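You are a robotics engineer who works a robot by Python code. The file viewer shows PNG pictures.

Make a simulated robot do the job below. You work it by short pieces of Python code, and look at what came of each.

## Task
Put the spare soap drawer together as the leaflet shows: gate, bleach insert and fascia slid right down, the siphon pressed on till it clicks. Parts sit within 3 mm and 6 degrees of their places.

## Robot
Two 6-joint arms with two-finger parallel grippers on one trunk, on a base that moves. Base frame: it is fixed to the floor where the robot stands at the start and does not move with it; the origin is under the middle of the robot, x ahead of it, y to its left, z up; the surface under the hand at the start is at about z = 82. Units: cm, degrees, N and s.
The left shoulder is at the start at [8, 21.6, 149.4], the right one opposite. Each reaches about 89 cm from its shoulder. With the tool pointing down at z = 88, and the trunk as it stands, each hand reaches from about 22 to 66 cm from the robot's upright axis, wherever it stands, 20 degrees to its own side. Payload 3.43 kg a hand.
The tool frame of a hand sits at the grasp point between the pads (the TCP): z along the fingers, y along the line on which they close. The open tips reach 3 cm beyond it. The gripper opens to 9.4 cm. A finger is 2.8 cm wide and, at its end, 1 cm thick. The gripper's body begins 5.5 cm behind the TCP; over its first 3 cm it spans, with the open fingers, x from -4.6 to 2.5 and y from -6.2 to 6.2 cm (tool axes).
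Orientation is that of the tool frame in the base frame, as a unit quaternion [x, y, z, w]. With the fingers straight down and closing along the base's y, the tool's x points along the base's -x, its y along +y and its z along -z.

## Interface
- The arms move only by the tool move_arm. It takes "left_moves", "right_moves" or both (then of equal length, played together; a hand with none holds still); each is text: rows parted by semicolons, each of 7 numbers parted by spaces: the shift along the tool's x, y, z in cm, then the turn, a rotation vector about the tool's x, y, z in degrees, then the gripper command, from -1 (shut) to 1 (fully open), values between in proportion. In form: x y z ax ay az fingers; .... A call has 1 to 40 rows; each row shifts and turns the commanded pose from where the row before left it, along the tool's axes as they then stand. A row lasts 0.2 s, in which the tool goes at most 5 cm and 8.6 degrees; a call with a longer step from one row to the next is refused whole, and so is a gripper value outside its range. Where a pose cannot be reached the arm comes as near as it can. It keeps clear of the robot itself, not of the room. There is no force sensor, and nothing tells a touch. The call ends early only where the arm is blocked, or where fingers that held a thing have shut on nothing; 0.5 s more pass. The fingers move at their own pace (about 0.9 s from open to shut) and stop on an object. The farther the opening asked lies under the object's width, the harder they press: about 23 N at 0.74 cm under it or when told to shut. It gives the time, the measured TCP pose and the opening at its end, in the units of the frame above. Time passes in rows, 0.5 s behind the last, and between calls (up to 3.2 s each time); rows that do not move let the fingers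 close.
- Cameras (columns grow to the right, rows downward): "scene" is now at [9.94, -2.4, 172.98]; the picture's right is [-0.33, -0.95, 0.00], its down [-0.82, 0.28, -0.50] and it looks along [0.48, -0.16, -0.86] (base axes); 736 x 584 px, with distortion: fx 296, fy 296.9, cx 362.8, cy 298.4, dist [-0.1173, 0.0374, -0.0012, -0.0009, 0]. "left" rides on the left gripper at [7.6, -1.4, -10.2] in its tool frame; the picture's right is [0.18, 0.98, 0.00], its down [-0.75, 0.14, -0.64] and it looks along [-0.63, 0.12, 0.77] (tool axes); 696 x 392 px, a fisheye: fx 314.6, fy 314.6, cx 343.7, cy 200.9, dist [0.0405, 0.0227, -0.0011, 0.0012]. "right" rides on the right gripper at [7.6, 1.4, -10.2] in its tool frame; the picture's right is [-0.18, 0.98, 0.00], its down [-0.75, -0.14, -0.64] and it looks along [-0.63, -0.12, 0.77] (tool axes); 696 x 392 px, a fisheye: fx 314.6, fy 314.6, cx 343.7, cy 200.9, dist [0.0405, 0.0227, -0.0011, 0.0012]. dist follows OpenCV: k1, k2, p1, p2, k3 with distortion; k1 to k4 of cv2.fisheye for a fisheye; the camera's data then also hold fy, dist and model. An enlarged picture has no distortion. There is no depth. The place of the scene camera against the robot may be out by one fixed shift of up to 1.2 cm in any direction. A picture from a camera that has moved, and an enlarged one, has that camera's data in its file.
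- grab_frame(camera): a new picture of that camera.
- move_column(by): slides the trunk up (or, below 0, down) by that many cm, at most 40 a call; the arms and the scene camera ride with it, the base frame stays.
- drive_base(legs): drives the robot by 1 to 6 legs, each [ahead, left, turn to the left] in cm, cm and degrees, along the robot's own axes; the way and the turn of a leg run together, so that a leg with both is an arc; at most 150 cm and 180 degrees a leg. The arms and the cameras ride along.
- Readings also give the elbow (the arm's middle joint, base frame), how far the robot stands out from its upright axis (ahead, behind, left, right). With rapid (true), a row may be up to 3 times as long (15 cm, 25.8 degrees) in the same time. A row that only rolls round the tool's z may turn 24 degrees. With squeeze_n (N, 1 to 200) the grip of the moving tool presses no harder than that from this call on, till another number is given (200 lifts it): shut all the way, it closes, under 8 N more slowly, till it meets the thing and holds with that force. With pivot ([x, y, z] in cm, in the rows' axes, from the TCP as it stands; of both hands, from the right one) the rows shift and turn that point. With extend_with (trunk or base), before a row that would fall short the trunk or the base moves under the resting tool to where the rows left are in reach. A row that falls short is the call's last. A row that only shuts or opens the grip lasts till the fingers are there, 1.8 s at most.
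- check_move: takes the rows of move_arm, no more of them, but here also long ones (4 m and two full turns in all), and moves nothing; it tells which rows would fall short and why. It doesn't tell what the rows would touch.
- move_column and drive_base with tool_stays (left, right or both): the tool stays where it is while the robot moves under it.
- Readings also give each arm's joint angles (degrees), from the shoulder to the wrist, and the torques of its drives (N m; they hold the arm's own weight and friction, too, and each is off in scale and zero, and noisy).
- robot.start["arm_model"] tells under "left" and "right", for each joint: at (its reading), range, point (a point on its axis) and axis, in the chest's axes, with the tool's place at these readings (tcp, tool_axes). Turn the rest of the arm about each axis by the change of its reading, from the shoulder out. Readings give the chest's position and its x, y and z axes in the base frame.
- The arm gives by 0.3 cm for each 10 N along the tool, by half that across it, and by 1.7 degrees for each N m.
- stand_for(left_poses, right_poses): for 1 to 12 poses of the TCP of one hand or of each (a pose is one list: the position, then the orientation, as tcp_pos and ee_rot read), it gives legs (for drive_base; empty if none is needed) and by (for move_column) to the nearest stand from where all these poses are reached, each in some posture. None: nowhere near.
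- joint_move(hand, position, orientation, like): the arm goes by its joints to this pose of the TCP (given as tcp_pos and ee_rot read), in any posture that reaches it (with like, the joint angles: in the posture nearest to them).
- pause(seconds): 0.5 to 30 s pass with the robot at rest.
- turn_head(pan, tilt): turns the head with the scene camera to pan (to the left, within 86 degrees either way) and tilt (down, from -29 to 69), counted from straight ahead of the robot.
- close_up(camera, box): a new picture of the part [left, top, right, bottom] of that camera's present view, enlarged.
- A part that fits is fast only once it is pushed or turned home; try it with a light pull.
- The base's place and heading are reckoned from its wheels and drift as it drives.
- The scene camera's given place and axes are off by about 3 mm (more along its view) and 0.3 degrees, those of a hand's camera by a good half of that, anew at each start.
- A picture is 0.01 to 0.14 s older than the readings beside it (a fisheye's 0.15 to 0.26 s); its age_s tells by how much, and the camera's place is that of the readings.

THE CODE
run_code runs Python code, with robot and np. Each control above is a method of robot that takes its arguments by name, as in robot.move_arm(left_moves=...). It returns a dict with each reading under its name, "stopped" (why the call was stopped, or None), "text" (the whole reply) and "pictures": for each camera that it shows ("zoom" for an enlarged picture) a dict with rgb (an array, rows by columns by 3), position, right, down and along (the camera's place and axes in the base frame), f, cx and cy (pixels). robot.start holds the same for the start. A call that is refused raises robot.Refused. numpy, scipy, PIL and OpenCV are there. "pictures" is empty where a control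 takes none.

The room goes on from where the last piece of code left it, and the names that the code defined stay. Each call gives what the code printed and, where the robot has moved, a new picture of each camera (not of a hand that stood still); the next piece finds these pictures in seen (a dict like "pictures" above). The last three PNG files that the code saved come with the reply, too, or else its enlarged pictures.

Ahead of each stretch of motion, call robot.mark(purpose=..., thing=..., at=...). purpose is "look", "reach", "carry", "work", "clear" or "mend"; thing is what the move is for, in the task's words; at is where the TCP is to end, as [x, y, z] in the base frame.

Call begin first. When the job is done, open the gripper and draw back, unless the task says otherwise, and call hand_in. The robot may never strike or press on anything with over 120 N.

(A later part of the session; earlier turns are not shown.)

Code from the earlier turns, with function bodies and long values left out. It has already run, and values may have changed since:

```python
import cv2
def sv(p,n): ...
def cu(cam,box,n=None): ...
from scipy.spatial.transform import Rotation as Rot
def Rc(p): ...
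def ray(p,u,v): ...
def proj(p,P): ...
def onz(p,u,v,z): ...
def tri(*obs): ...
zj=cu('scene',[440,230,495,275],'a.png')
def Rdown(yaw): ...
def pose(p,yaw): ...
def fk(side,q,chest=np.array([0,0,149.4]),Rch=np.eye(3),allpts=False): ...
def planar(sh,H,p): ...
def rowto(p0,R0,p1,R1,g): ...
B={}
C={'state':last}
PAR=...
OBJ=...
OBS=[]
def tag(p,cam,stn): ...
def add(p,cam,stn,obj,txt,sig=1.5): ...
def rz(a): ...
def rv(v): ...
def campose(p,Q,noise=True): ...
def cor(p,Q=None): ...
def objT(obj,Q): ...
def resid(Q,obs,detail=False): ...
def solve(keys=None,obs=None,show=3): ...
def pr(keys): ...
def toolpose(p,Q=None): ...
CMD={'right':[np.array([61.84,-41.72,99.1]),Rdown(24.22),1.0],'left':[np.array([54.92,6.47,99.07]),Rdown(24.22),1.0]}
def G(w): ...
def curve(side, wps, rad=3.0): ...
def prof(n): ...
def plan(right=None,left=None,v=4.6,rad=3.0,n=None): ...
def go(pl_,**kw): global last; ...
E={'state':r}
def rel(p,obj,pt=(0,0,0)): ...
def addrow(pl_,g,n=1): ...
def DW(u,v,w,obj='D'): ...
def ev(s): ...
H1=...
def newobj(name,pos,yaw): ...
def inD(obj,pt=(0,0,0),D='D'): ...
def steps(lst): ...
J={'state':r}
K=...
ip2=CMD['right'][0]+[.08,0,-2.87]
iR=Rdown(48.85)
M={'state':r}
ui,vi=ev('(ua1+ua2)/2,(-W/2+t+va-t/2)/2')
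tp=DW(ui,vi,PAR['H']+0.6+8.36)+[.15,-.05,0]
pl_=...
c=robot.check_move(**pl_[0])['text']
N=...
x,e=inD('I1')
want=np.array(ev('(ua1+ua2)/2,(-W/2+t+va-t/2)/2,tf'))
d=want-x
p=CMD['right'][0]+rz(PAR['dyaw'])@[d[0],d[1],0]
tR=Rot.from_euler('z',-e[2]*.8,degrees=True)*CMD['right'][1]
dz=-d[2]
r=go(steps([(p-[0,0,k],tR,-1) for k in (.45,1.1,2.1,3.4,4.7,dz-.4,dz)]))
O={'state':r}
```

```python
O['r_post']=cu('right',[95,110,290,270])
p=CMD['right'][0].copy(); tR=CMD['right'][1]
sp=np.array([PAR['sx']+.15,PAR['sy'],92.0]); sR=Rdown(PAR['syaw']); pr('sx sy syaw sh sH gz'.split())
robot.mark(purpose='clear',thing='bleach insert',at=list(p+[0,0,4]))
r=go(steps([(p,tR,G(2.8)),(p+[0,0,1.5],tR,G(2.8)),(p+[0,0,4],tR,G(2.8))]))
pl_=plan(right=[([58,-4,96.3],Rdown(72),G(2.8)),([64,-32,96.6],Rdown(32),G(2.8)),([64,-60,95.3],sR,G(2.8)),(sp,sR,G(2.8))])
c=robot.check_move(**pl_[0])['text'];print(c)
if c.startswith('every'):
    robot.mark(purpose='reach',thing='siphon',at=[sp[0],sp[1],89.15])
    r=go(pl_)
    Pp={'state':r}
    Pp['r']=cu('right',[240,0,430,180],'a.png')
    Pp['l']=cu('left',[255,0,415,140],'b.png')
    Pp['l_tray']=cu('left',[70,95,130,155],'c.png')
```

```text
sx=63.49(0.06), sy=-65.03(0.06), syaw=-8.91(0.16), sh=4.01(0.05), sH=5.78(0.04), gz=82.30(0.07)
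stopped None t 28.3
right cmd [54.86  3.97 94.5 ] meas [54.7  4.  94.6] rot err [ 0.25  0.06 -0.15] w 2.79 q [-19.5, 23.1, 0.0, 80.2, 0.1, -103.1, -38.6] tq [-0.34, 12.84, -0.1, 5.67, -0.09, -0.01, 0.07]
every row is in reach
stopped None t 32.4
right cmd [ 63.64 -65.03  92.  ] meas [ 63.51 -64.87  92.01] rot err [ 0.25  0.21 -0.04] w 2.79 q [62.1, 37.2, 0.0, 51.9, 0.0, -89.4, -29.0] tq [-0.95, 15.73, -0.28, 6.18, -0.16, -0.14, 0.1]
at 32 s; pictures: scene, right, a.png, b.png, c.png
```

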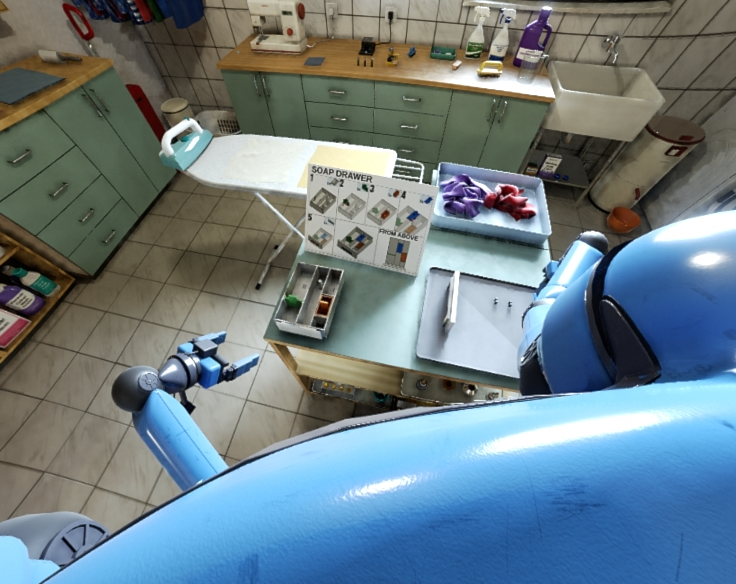

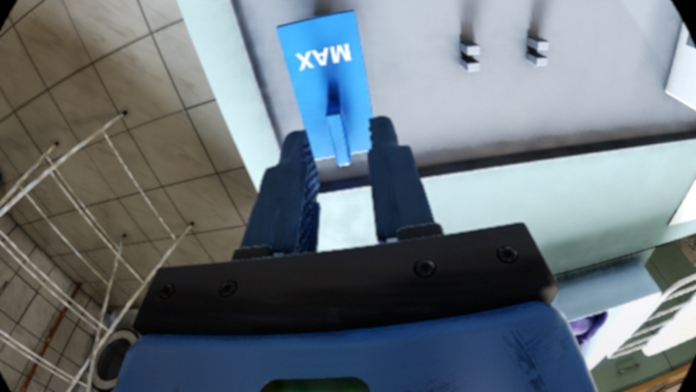

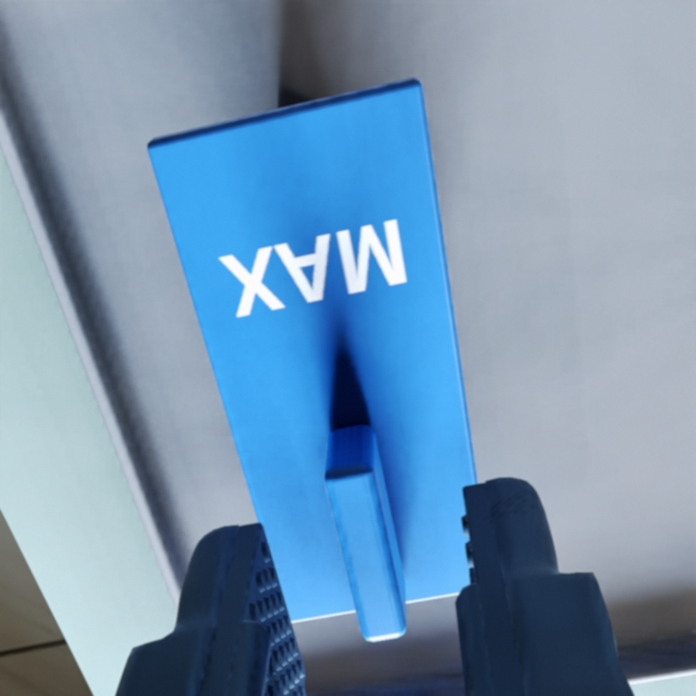

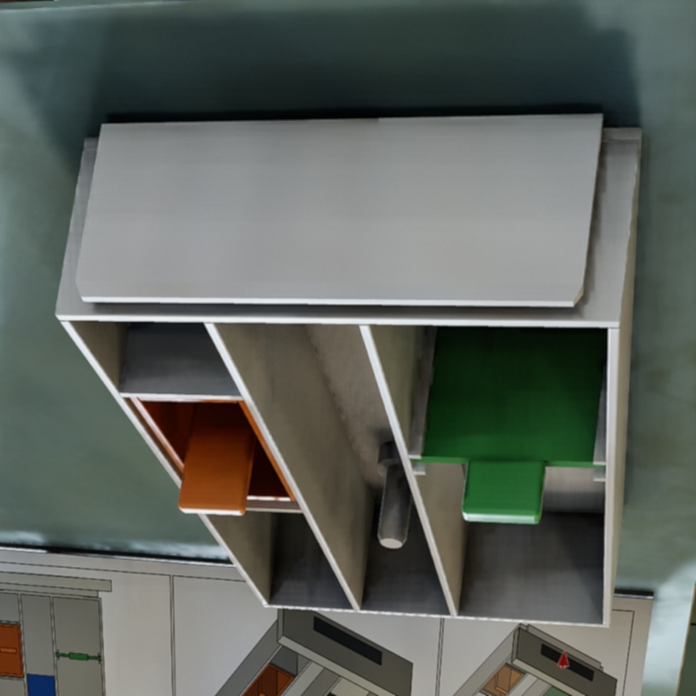

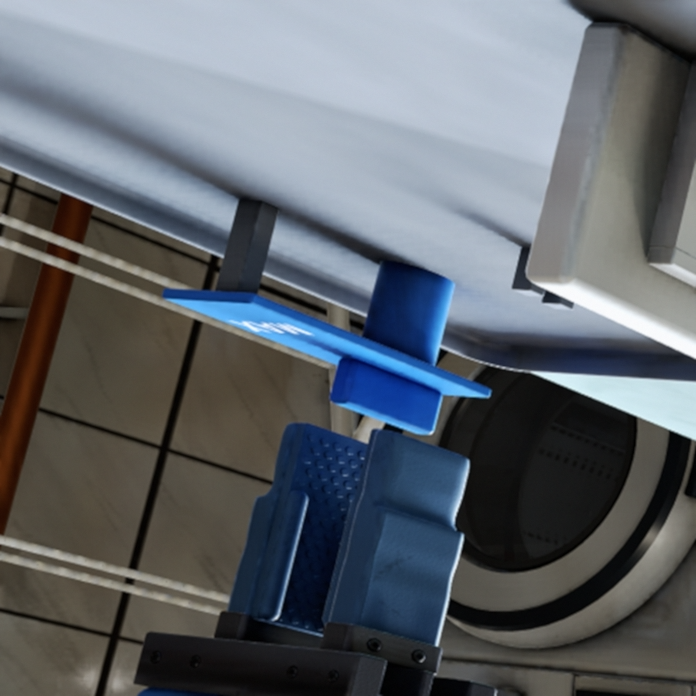

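```python
add(Pp['r'],'right','P','S','-sa,-sw,sh:147,149;-sa,sw,sh:419,84;-sl,-st,sH:324,480;-sl,st,sH:373,471;sl,-st,sH:361,643;sl,st,sH:405,637',2)
add(Pp['l_tray'],'left','P','S','-sa,-sw,sh:163,297;-sa,sw,sh:252,303;sb,sw,sh:490,399;-sl,-st,sH:329,402;-sl,st,sH:347,404;sl,st,sH:434,436',2)
add(Pp['l'],'left','P','D','0,-W/2,H:55,316;0,W/2,H:619,322;L,W/2,H:609,627;L,-W/2,H:264,607;up,vp,hp:391,543')
sd=solve(show=3.5); pr('sx sy syaw sh sH gz sa sb sw sl st'.split())
rel(Pp['r'],'S',(0,0,PAR['sh']))
def over(p,lines,obj,col=(255,0,0),img=None):
    im=(p['rgb'] if img is None else img).copy(); q=cor(p); o,R=objT(obj,PAR)
    for ln in lines:
        uv=proj(q,o+np.array(ln,float)@R.T); cv2.polylines(im,[np.round(uv*16).astype(np.int32)],False,col,1,cv2.LINE_AA,4)
    return im
def circ(u,v,w,r): a=np.linspace(0,2*np.pi,60); return np.c_[u+r*np.cos(a),v+r*np.sin(a),w+0*a]
ims=[]
for p_,(x0,y0) in [(C['r_sip'],(400,320)),(K['r_sip'],(420,260)),(C['s_sip'],(160,170)),(Pp['l_tray'],(290,190)),(zj,(250,210)),(B['r_sip'],(380,300))]:
    im=over(p_,[circ(0,0,0,1.1)],'S'); ims.append(cv2.resize(im[y0:y0+240,x0:x0+240],None,fx=1.7,fy=1.7,interpolation=cv2.INTER_CUBIC))
sv(np.vstack([np.hstack(ims[:3]),np.hstack(ims[3:])]),'a.png')
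ims=[]
for p_,(x0,y0) in [(C['l_post'],(230,80)),(J['r_post'],(400,260)),(H1['r_post'],(320,210))]:
    im=over(p_,[circ(PAR['up'],PAR['vp'],PAR['hp'],.45),circ(PAR['up'],PAR['vp'],PAR['hc'],1.1),circ(PAR['up'],PAR['vp'],PAR['hc'],.6)],'D'); ims.append(cv2.resize(im[y0:y0+240,x0:x0+240],None,fx=1.7,fy=1.7,interpolation=cv2.INTER_CUBIC))
sv(np.hstack(ims),'b.png'); pr('up vp hp hc tf H zt'.split())
```

```text
rms 0.7426910670779288
  out left C D -ru,-rw,rh [ 1.42 10.76]
  out left E D -ru,rwb,0 [ 2.21 -5.7 ]
sx=63.52(0.05), sy=-65.07(0.05), syaw=-8.87(0.13), sh=4.01(0.04), sH=5.78(0.04), gz=82.31(0.07), sa=6.00(0.02), sb=1.93(0.02), sw=1.94(0.01), sl=1.51(0.01), st=0.36(0.01)
tool [ 63.47 -64.85  92.11] tilt/yaw [ 0.15  0.18 -8.9 ] obj [ 63.52 -65.07  86.31] in tool [-0.09 -0.22  5.79]
up=16.99(0.03), vp=-1.21(0.01), hp=4.31(0.04), hc=1.11(0.07), tf=0.37(0.04), H=5.47(0.03), zt=82.00(0.07)
at 32 s; pictures: a.png, b.png
```

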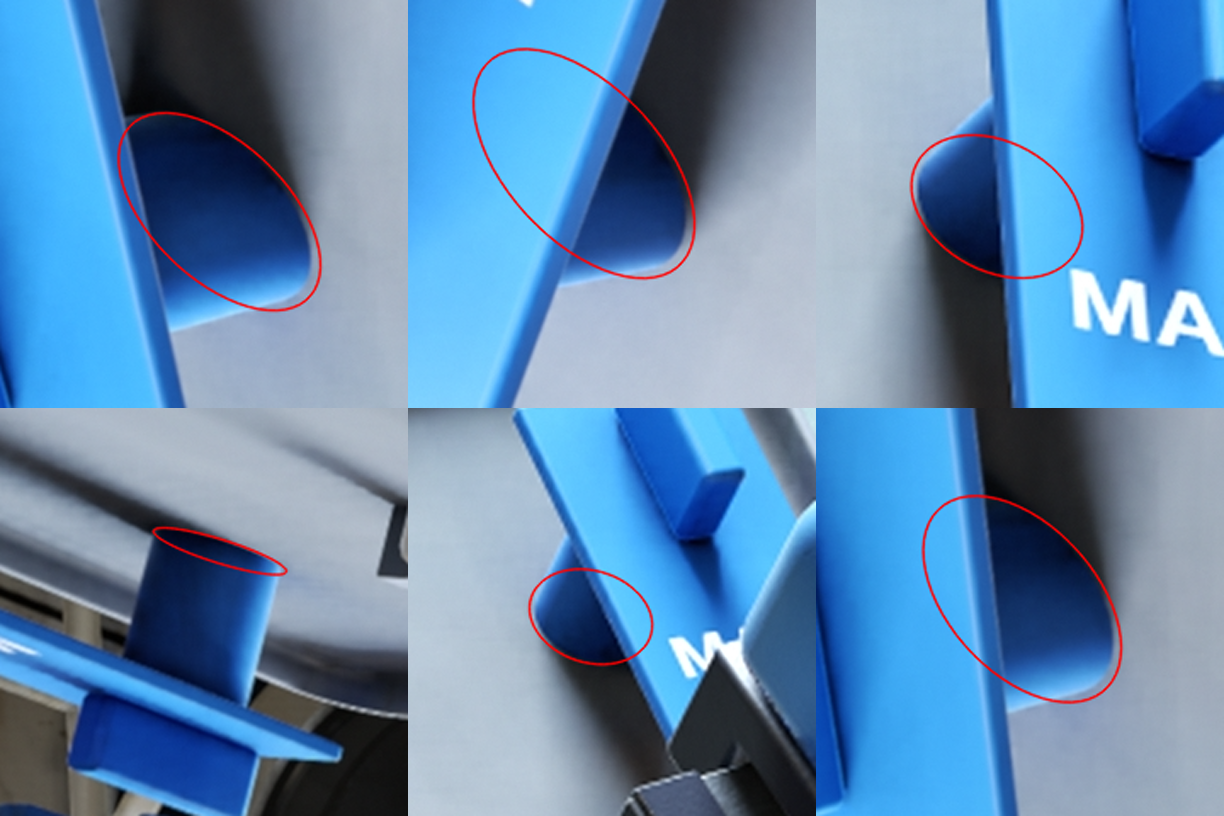

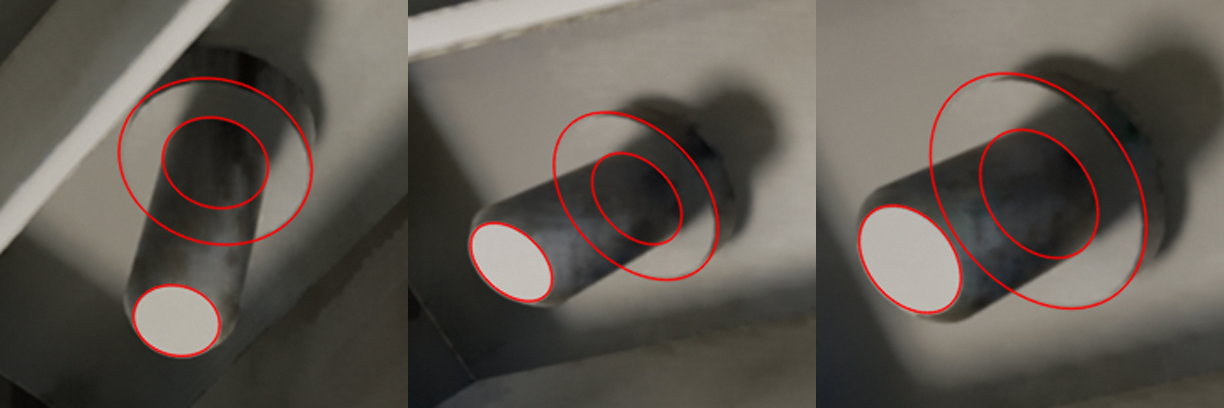

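```python
sp2=CMD['right'][0]+[.05,-.21,-2.68]; sR=Rdown(-8.9)
robot.mark(purpose='reach',thing='siphon',at=list(sp2))
r=go(addrow(plan(right=[(sp2,sR,G(2.2))],n=3),-1))
Q1={'state':r}; Q1['r']=cu('right',[235,0,425,180],'c.png')
tp=DW(PAR['up'],PAR['vp'],PAR['hp']+0.55+7.1)+[.15,-.05,0]; tR=Rdown(PAR['dyaw']+.2); print(tp)
pl_=plan(right=[(sp2+[0,0,4.5],sR,-1),([65,-54,98],sR,-1),([67,-35,98.8],sR,-1),([65.5,-8,98.4],tR,-1),(tp+[0,0,4.2],tR,-1),(tp,tR,-1)],rad=2.0)
print(np.array([x[0] for x in pl_[2]['right']])[[0,1,2,-5,-4,-3,-2,-1]])
c=robot.check_move(right_moves=pl_[0]['right_moves']+'; 0 0 3.8 0 0 0 -1; 0 0 1.3 0 0 0 -1')['text'];print(c)
if c.startswith('every') and .5<r['right_grip_width']<1.0:
    robot.mark(purpose='carry',thing='siphon',at=list(DW(PAR['up'],PAR['vp'],PAR['hc']+7.1)))
    r=go(pl_)
    U={'state':r}
    U['r']=cu('right',[215,0,455,200],'a.png')
    U['l']=cu('left',[305,80,385,160],'b.png')
```

```text
stopped None t 33.8
right cmd [ 63.69 -65.24  89.32] meas [ 63.58 -65.18  89.36] rot err [ 0.26  0.32 -0.05] w 0.68 q [62.3, 39.2, 0.0, 43.6, 0.0, -83.1, -29.2] tq [-0.04, 15.71, -0.11, 5.48, -0.15, 0.06, 0.06]
[64.38  6.93 93.96]
[[ 63.69 -65.24  90.73]
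 [ 63.74 -64.74  93.54]
 [ 64.17 -61.08  95.37]
 [ 64.92  -0.28  98.27]
 [ 64.59   4.11  98.2 ]
 [ 64.39   6.8   97.05]
 [ 64.38   6.93  94.83]
 [ 64.38   6.93  93.96]]
every row is in reach
stopped None t 38.5
right cmd [64.38  6.93 93.96] meas [64.42  7.   93.84] rot err [-0.11  0.12 -0.15] w 0.68 q [-15.1, 42.2, 0.0, 46.4, 0.1, -88.6, 47.3] tq [0.14, 15.96, -0.16, 5.71, -0.08, -0.07, -0.01]
at 38 s; pictures: scene, right, c.png, a.png, b.png
```

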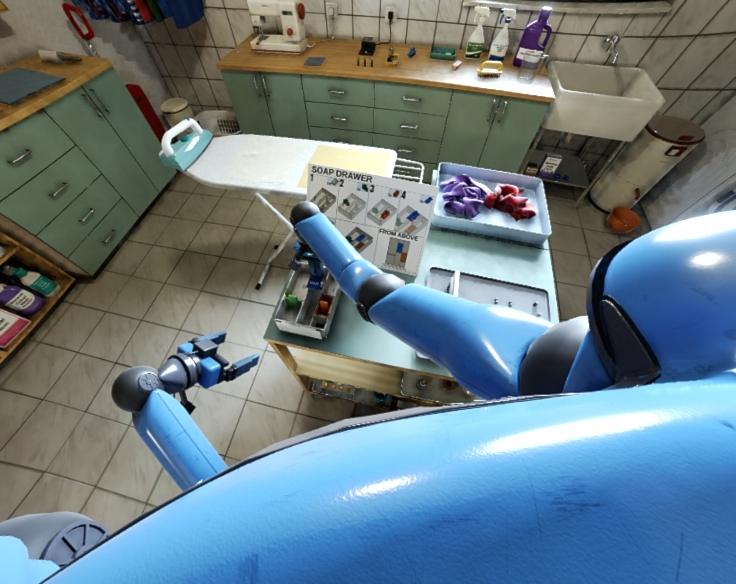

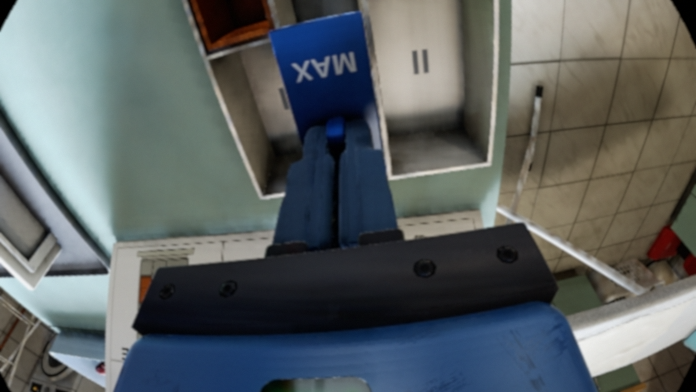

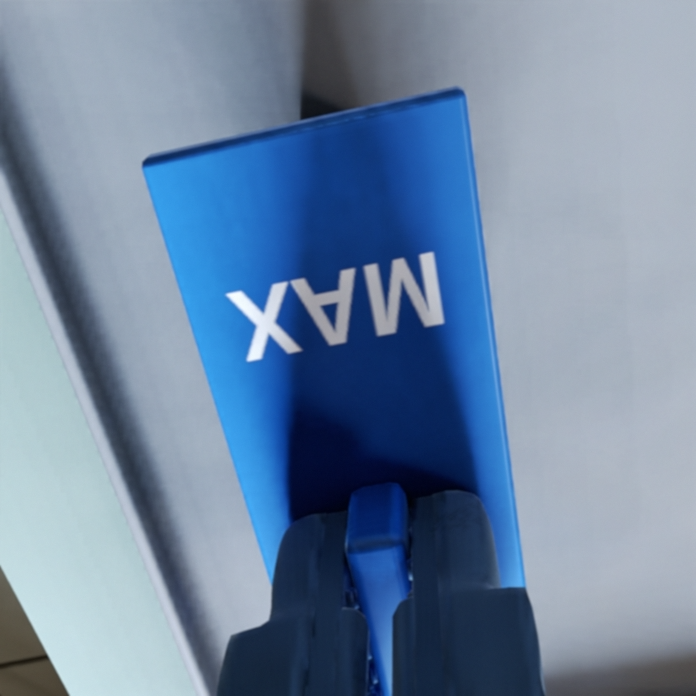

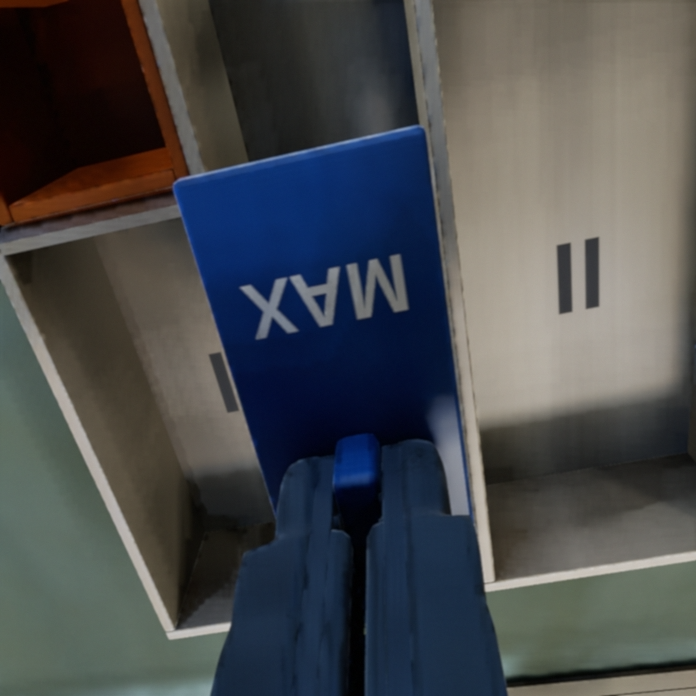

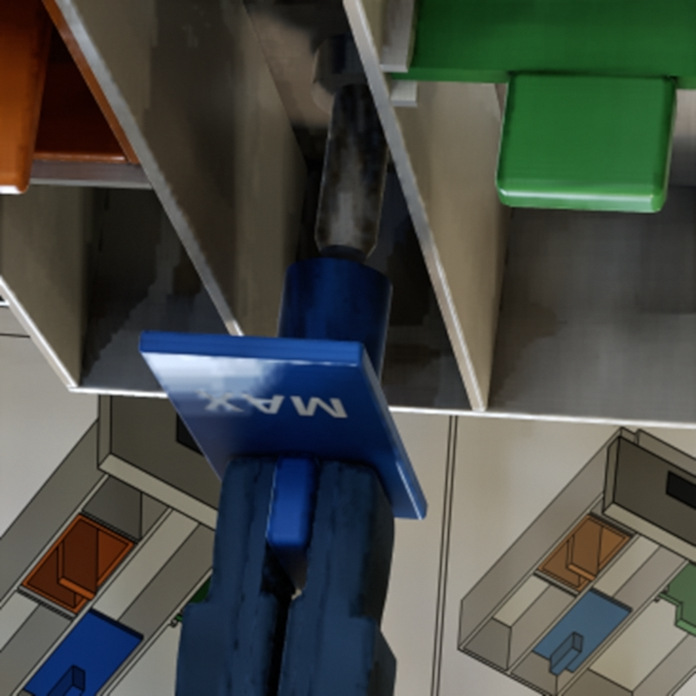

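```python
U['s']=cu('scene',[288,258,348,308],'c.png')
newobj('S1',tp-[0,0,7.1],PAR['dyaw'])
add(U['l'],'left','U','S1','-sa,-sw,sh:138,350;-sa,sw,sh:359,361;sb,sw,sh:425,520',2)
add(U['l'],'left','U','D','L,-W/2,H:70,391;L-t,vb,H:478,409;ur+rg,vb+t/2+rd,hr:416,107;ur-rg,vb+t/2+rd,hr:407,66;ua2,va-t/2,H:153,189',2)
add(U['r'],'right','U','S1','-sa,-sw,sh:172,185;-sa,sw,sh:421,129',1.5)
add(U['r'],'right','U','D','L,-W/2,H:169,640;L-t,vb-t/2,H:484,583;L-t,vb+t/2,H:495,581;ua2,-W/2+t,H:5,256')
# lettering on the plate and the floor as extra points
PAR.update(m1u=-4,m1v=1.3,m2u=-3,m2v=1.3,x1u=-4,x1v=-1.3,x2u=-3,x2v=-1.2,k1u=15,k2u=16.5,k1v=4,k2v=4.9)
LET='m1u,m1v,sh:%d,%d;m2u,m2v,sh:%d,%d;x1u,x1v,sh:%d,%d;x2u,x2v,sh:%d,%d'
add(U['r'],'right','U','S1',LET%(401,254,409,310,239,286,255,340))
add(Pp['r'],'right','P','S',LET%(396,219,406,282,218,257,236,318))
add(Q1['r'],'right','Q','S',LET%(434,251,444,324,225,293,246,362))
add(Q1['r'],'right','Q','S','-sa,-sw,sh:141,167;-sa,sw,sh:461,93',2)
add(K['r_sip'],'right','K','S',LET%(509,212,492,264,279,21,272,85))
add(C['r_sip'],'right','C','S',LET%(379,237,394,296,180,157,204,222))
add(C['s_sip'],'scene','C','S',LET%(311,362,310,328,443,389,438,353))
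II='k1u,k1v,tf:%d,%d;k1u,k2v,tf:%d,%d;k2u,k1v,tf:%d,%d;k2u,k2v,tf:%d,%d'
add(U['r'],'right','U','D',II%(556,245,599,237,558,314,599,306))
add(C['l_post'],'left','C','D',II%(616,249,653,275,561,298,598,325))
add(H1['r_post'],'right','H','D',II%(667,571,685,619,591,587,610,634))
add(H1['l'],'left','H','D',II%(362,112,412,114,367,153,415,155))
add(E['s_dr'],'scene','E','D',II%(289,216,308,220,299,189,318,193))
sd=solve(show=3); pr('sh sa sb up vp hp tf'.split()+list(OBJ['S1']))
print(inD('S1'),'want',ev('up,vp,hc'))
rel(U['r'],'S1'); rel(Q1['r'],'S')
sv(over(U['l'],[circ(0,0,0,1.05)],'S1',img=over(U['l'],[circ(PAR['up'],PAR['vp'],PAR['hp']-.3,.6)],'D',(0,255,0))),'a.png')
```

```text
rms 1.1027536795370265
  out left C D -ru,-rw,rh [ 1.44 10.74]
  out right A I -il,-iw,ih [-4.55 -2.38]
  out left E D -ru,rwb,0 [ 2.19 -5.73]
  out left E D -ru,-rwb,0 [ 2.41 -4.98]
  out left E D -ru,-rw,rh [-4.95 -1.54]
  out scene E D k1u,k1v,tf [18.2   3.89]
  out scene E D k1u,k2v,tf [-19.8   -3.91]
  out scene E D k2u,k1v,tf [18.81  3.79]
  out scene E D k2u,k2v,tf [-19.03  -3.94]
sh=4.02(0.04), sa=6.00(0.02), sb=1.92(0.02), up=16.99(0.03), vp=-1.21(0.01), hp=4.31(0.04), tf=0.36(0.03), S1_x=64.30(0.05), S1_y=6.97(0.06), S1_z=86.82(0.08), S1_yaw=-7.91(0.26), S1_rx=-0.03(0.59), S1_ry=-0.26(0.36)
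(array([17.06, -1.22,  4.81]), array([-0.03, -0.26,  0.17])) want (16.987227594466393, -1.2118326661896626, 1.1087011090453713)
tool [64.36  6.95 93.97] tilt/yaw [ 0.08  0.14 -7.95] obj [64.3   6.97 86.82] in tool [0.05 0.01 7.15]
tool [ 63.59 -65.12  89.48] tilt/yaw [ 0.17  0.35 -8.84] obj [ 63.51 -65.07  82.3 ] in tool [0.05 0.01 7.18]
at 38 s; pictures: c.png, a.png
```

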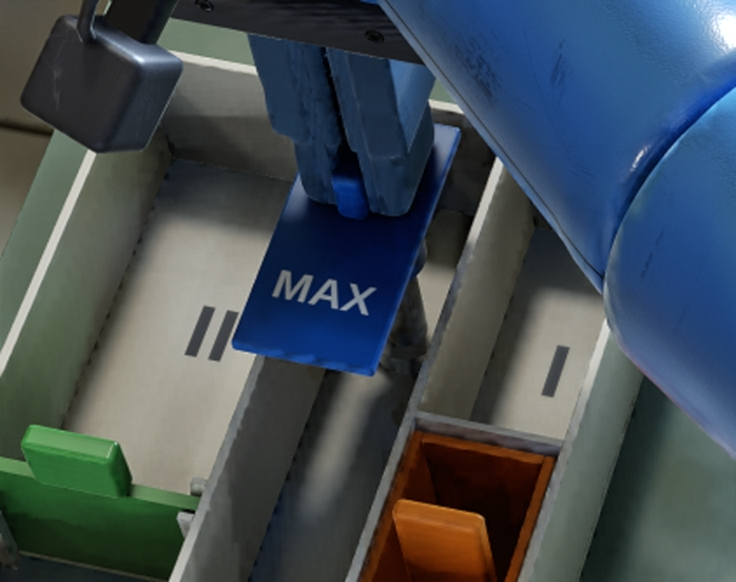

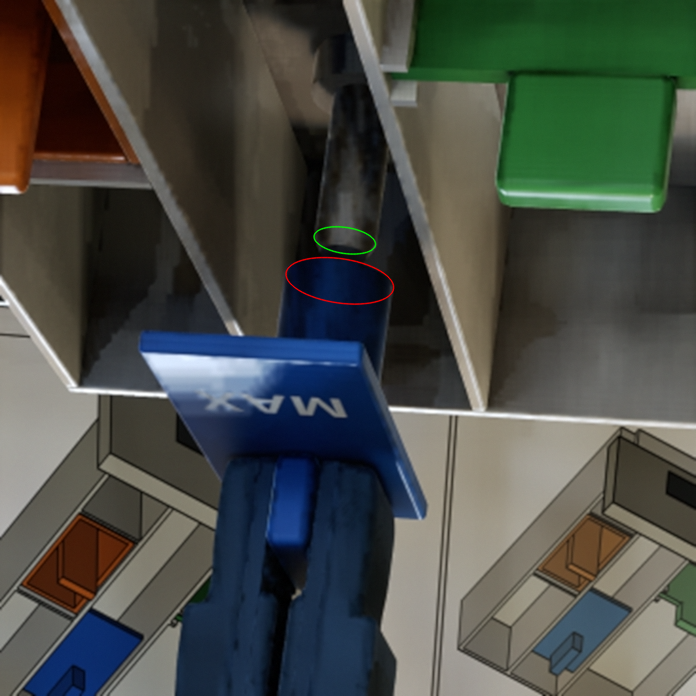

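```python
OBS[:]=[o for o in OBS if not(o[0] is E['s_dr'] and o[5].startswith('k'))]
p=CMD['right'][0]+rz(PAR['dyaw'])@[-.05,0.0,0]; tR=Rot.from_euler('z',-.12,degrees=True)*CMD['right'][1]; pS=p-[0,0,3.7]
robot.mark(purpose='work',thing='siphon',at=list(pS))
r=go(steps([(p-[0,0,k],tR,-1) for k in (.35,.9,1.8,2.7,3.3,3.7,4.1,4.45)]))
V={'state':r}
V['r']=cu('right',[215,0,455,200],'a.png')
V['l']=cu('left',[305,60,385,140],'b.png')
V['s']=cu('scene',[288,258,348,308],'c.png')
```

```text
stopped None t 40.4
right cmd [64.33  6.93 89.51] meas [64.34  6.89 90.26] rot err [ 0.01  0.11 -0.03] w 0.68 q [-15.1, 45.7, 0.0, 32.5, 0.1, -78.4, 47.3] tq [-2.13, 11.78, -0.41, 2.9, 0.32, 0.41, 0.04]
at 40 s; pictures: scene, right, a.png, b.png, c.png
```

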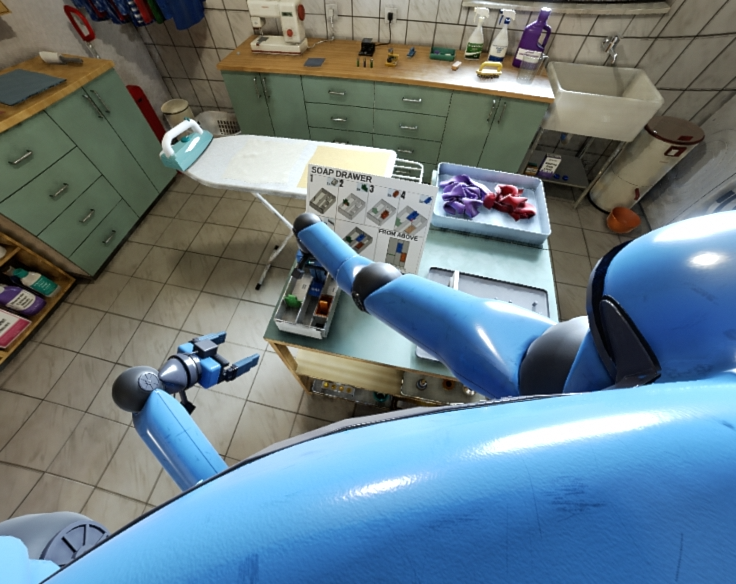

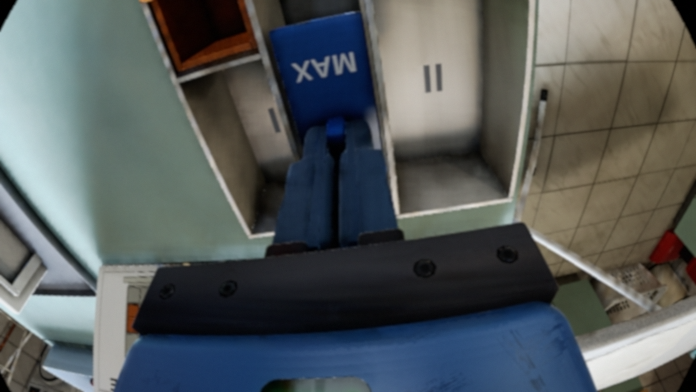

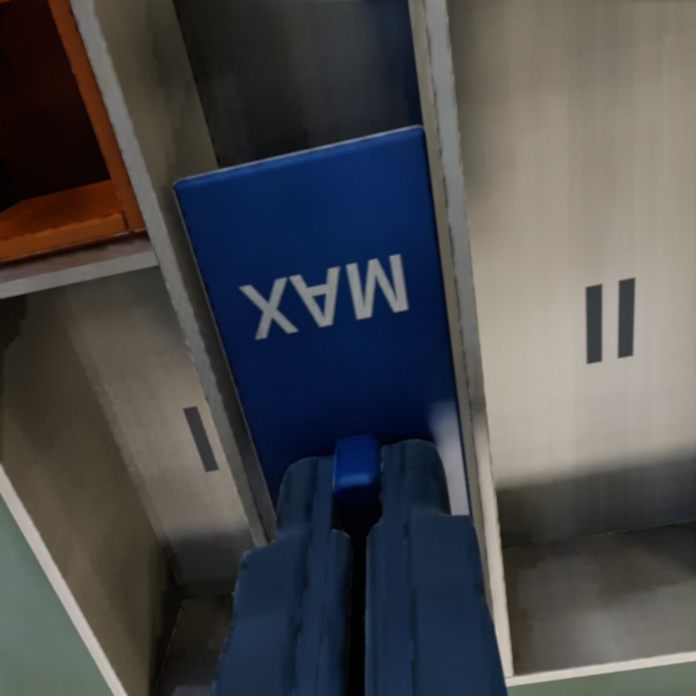

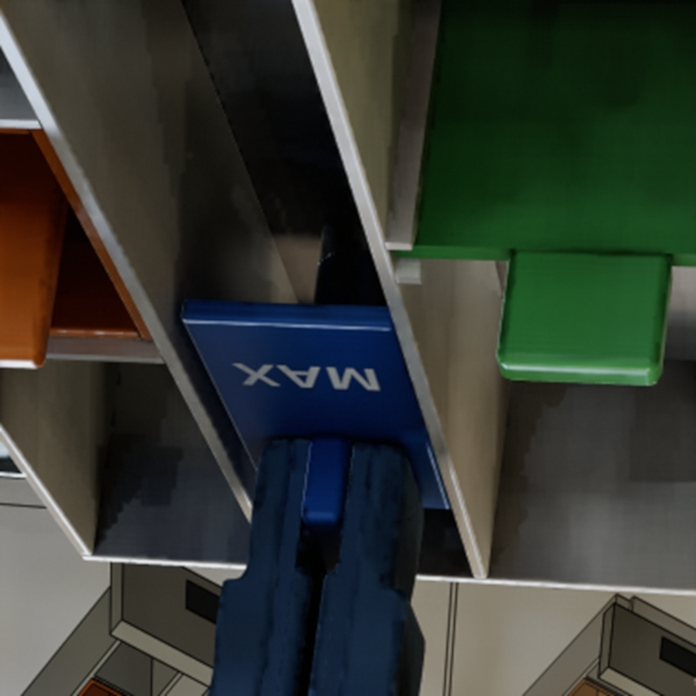

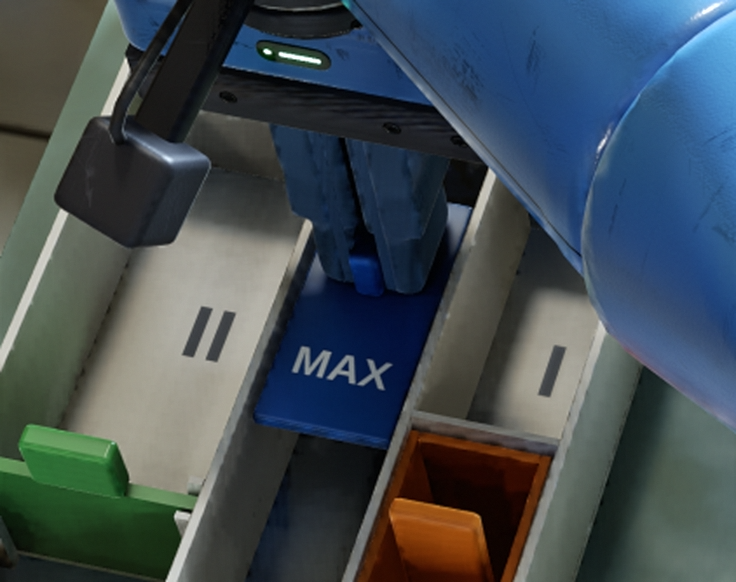

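```python
newobj('S2',DW(PAR['up'],PAR['vp'],1.1),PAR['dyaw'])
add(V['l'],'left','V','S2','-sa,-sw,sh:180,319;sb,sw,sh:450,511',2)
add(V['l'],'left','V','D','L,-W/2,H:85,558;L-t,vb,H:479,577;ur+rg,vb+t/2+rd,hr:420,284;ur-rg,vb+t/2+rd,hr:411,244;ua2,va-t/2,H:164,368',2)
add(V['r'],'right','V','S2','-sa,-sw,sh:172,185;-sa,sw,sh:421,129;'+LET%(401,254,409,310,239,286,255,340))
add(V['r'],'right','V','D','L-t,vb+t/2,H:513,676;ua2,va-t/2,H:158,265;'+II%(586,286,635,277,587,364,633,356))
add(V['s'],'scene','V','S2',LET%(291,372,301,345,385,391,393,364))
add(V['s'],'scene','V','D',II%(219,362,181,355,236,312,199,305)+';ua2,va-t/2,H:414,410;ua2,-W/2+t,H:559,439')
add(U['s'],'scene','U','S1',LET%(271,296,282,269,369,316,376,288))
add(U['s'],'scene','U','D',II%(221,362,184,355,239,312,202,305)+';ua2,va-t/2,H:417,411;ua2,-W/2+t,H:563,440')
sd=solve(show=3.5); print(inD('S1'),inD('S2'),'want',ev('up,vp,hc'))
rel(V['r'],'S2')
def wrench(r,r0):
    q=r['right_joint angles']; P,RR,pts=fk('right',q,allpts=True); Jm=[]
    for i in (0,1,3,4,5,6):
        q2=list(q);q2[i]+=.01;P2,R2=fk('right',q2); Jm.append(np.r_[(P2-P)/100,Rot.from_matrix(R2@RR.T).as_rotvec()]/np.radians(.01))
    Jm=np.array(Jm); dt=(np.array(r['right_joint torques'])-np.array(r0['right_joint torques']))[[0,1,3,4,5,6]]; w=np.array([1,1,1.5,5,5,5.])
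    return np.linalg.lstsq(Jm[:,:3]*w[:,None],dt*w,rcond=None)[0]
print(wrench(V['state'],U['state']))
```

```text
rms 0.736345846952543
  out left C D -ru,-rw,rh [ 1.46 10.81]
  out left E D -ru,rwb,0 [ 2.21 -5.74]
(array([17.05, -1.2 ,  4.84]), array([-0.11, -0.25,  0.15])) (array([17.05, -1.15,  1.11]), array([ 0.34, -0.35,  0.09])) want (16.997535422556457, -1.2132593021121327, 1.1070676015222598)
tool [64.35  7.02 90.24] tilt/yaw [ 0.02  0.09 -8.  ] obj [64.3   7.05 83.13] in tool [0.05 0.03 7.11]
[  1.56   2.99 -10.08]
at 40 s; pictures: none, as the robot has not moved
```

```python
pl_=steps([(pS-[0,0,1.2],tR,-1),(pS-[0,0,1.55],tR,-1)])
c=robot.check_move(**pl_[0])['text'];print(c)
if c.startswith('every'):
    robot.mark(purpose='work',thing='siphon',at=list(pS))
    r=go(pl_); print(wrench(r,U['state']))
    W1={'state':r}; W1['l']=cu('left',[305,60,385,140]); W1['r']=cu('right',[215,0,455,200])
    if r['stopped'] is None and 'short' not in r['text']:
        robot.mark(purpose='work',thing='siphon',at=list(pS+[0,0,.4]))
        r=go(steps([(pS-[0,0,.5],tR,-1),(pS+[0,0,.1],tR,-1),(pS+[0,0,.4],tR,-1)])); print(wrench(r,U['state']))
        W2={'state':r}; W2['r']=cu('right',[215,0,455,200],'a.png'); W2['l']=cu('left',[305,60,385,140],'b.png'); W2['s']=cu('scene',[288,258,348,308])
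    sv(W1['l'],'c.png')
```

```text
every row is in reach
stopped None t 41.2
right cmd [64.33  6.93 88.71] meas [64.35  6.9  90.24] rot err [-0.11  0.12 -0.03] w 0.68 q [-15.1, 47.0, 0.0, 29.6, 0.1, -76.8, 47.3] tq [-1.83, 6.03, -0.02, 0.24, 0.13, 2.29, 0.14]
[ 10.56   4.58 -28.26]
stopped None t 42.1
right cmd [64.33  6.93 90.66] meas [64.19  7.09 90.39] rot err [-0.26 -0.44 -0.03] w 0.68 q [-15.3, 43.5, 0.0, 37.5, -0.4, -80.7, 47.6] tq [-0.78, 18.79, -0.25, 6.61, 0.13, -0.27, 0.05]
[-1.3   0.89  5.03]
at 42 s; pictures: scene, a.png, b.png, c.png
```

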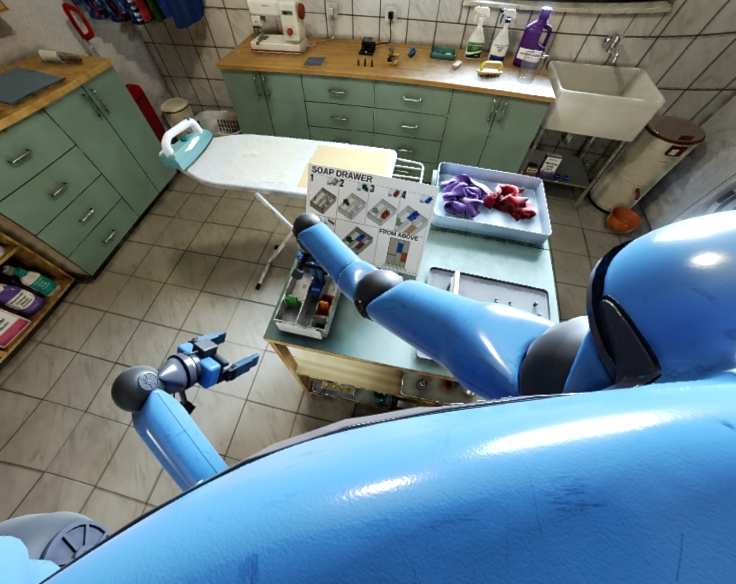

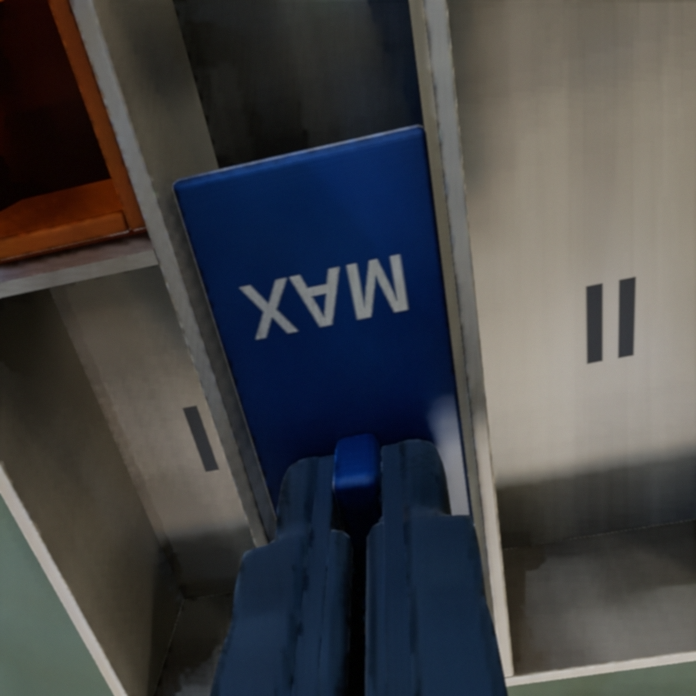

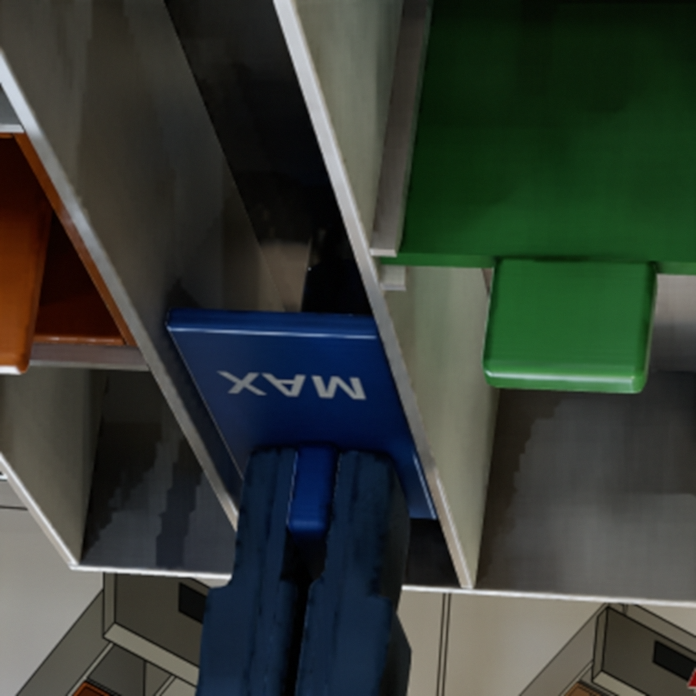

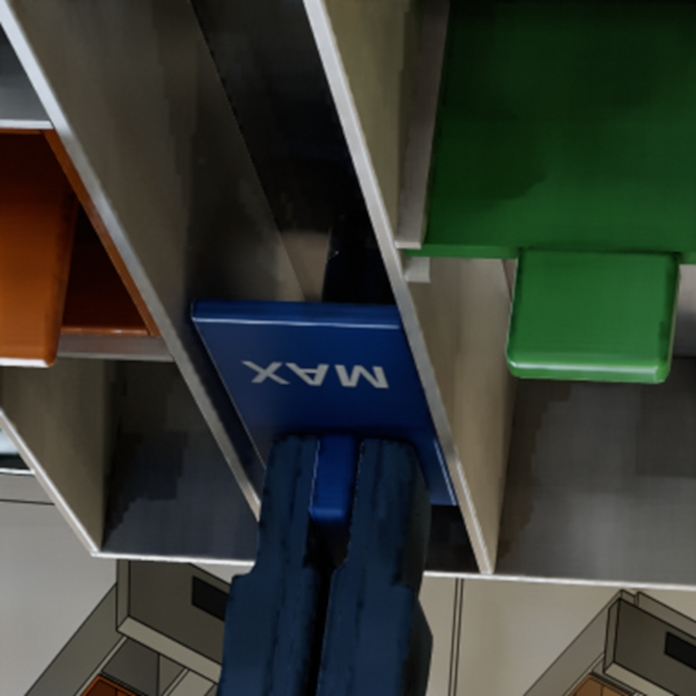

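```python
robot.mark(purpose='clear',thing='siphon',at=list(pS+[0,0,4]))
r=go(steps([(pS-[0,0,.05],tR,-1),(pS-[0,0,.05],tR,G(1.7)),(pS+[0,0,1.5],tR,G(1.7)),(pS+[0,0,4],tR,G(1.7))]))
pr('fx fy fyaw fh ch ch2 ft cu cw cl fw gz'.split())
fp=np.array([PAR['fx']+.12,PAR['fy']-.08,94.0]); fR=Rdown(PAR['fyaw']-90)
pl_=plan(right=[([63.7,0,96.2],tR,G(2.4)),([60.8,-31,96.2],fR,G(3.8)),(fp,fR,G(3.8))])
c=robot.check_move(**pl_[0])['text'];print(c)
if c.startswith('every'):
    robot.mark(purpose='reach',thing='fascia',at=[fp[0],fp[1],91.3])
    r=go(pl_)
    X={'state':r}
    X['r']=cu('right',[220,0,460,250],'a.png')
    X['l']=cu('left',[255,0,415,140],'b.png')
    X['l_tray']=cu('left',[105,65,195,160],'c.png')
    X['s_dr']=cu('scene',[270,255,360,345])
    X['r2']=cu('right',[240,0,420,30])
```

```text
stopped None t 43.9
right cmd [64.33  6.93 94.26] meas [64.28  7.16 94.  ] rot err [-0.11  0.01 -0.03] w 1.68 q [-15.2, 41.9, 0.0, 47.2, 0.0, -89.1, 47.4] tq [-0.01, 17.22, 0.16, 6.0, -0.09, 0.03, 0.03]
fx=60.41(0.04), fy=-35.75(0.04), fyaw=81.58(0.12), fh=7.33(0.05), ch=5.84(0.05), ch2=5.40(0.07), ft=0.68(0.02), cu=1.54(0.03), cw=7.62(0.03), cl=6.20(0.04), fw=9.40(0.03), gz=82.31(0.07)
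every row is in reach
stopped None t 46.6
right cmd [ 60.53 -35.83  94.  ] meas [ 60.5  -35.87  94.08] rot err [ 0.11 -0.01  0.16] w 3.68 q [32.1, 10.9, 0.0, 96.8, 0.1, -107.6, 0.5] tq [-0.76, 10.47, -0.12, 5.67, -0.15, 0.06, 0.05]
at 47 s; pictures: scene, right, a.png, b.png, c.png
```

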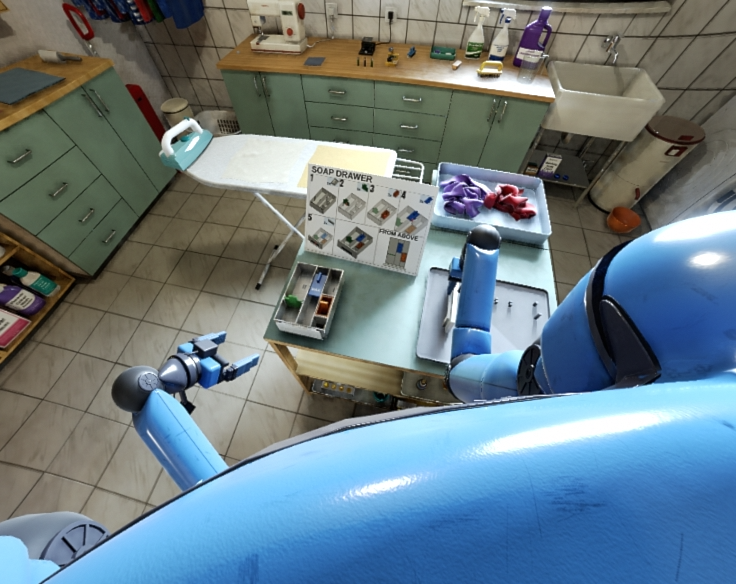

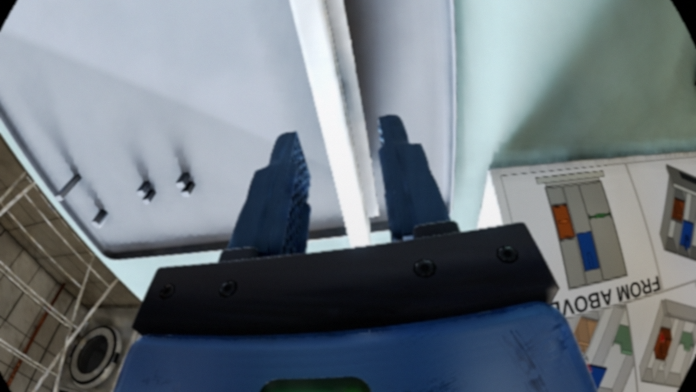

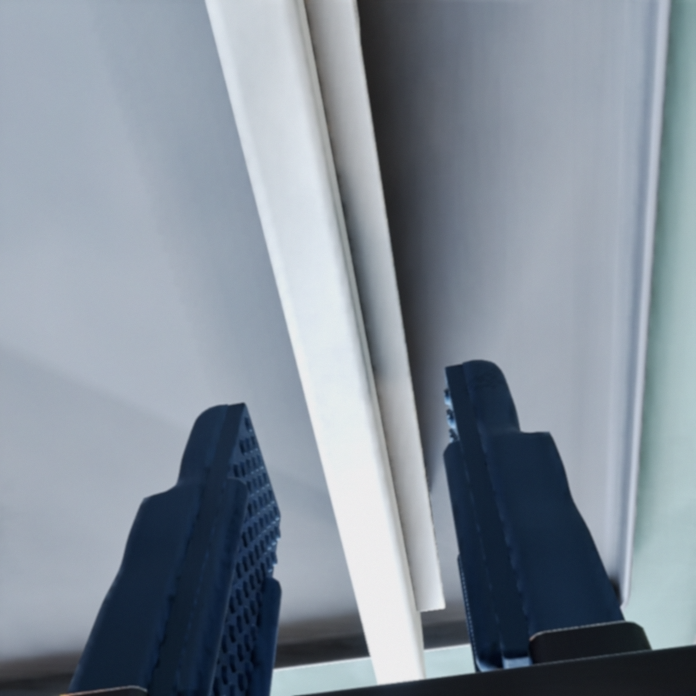

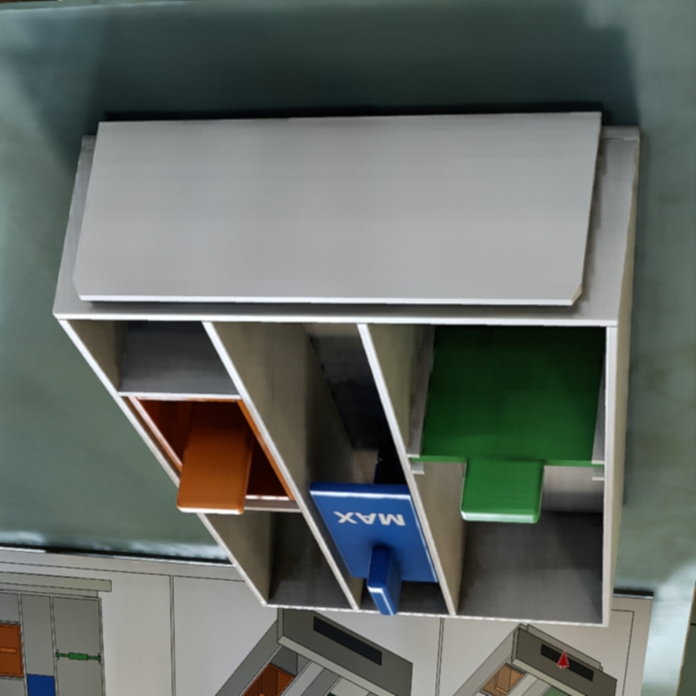

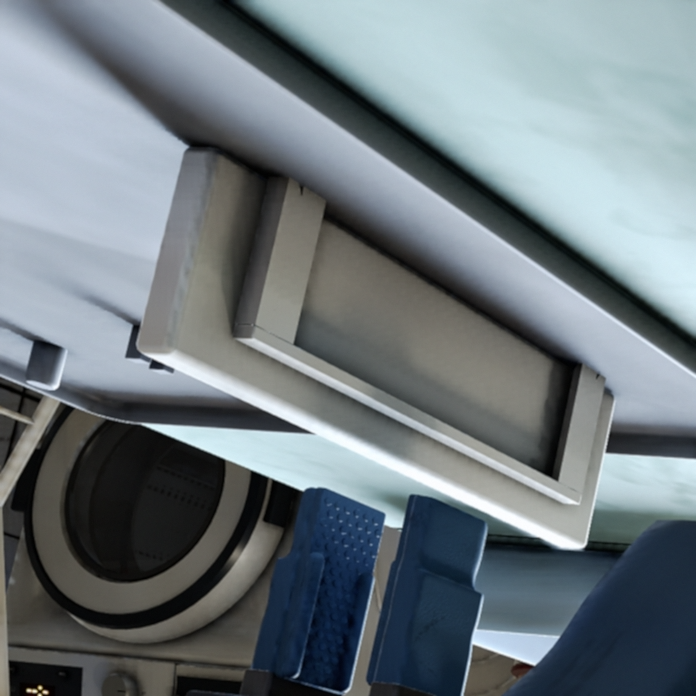

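```python
sv(X['r2'],'a.png');sv(X['s_dr'],'b.png'); X['l_ch']=cu('left',[120,72,160,112],'c.png')
```

```text
at 47 s; pictures: a.png, b.png, c.png
```

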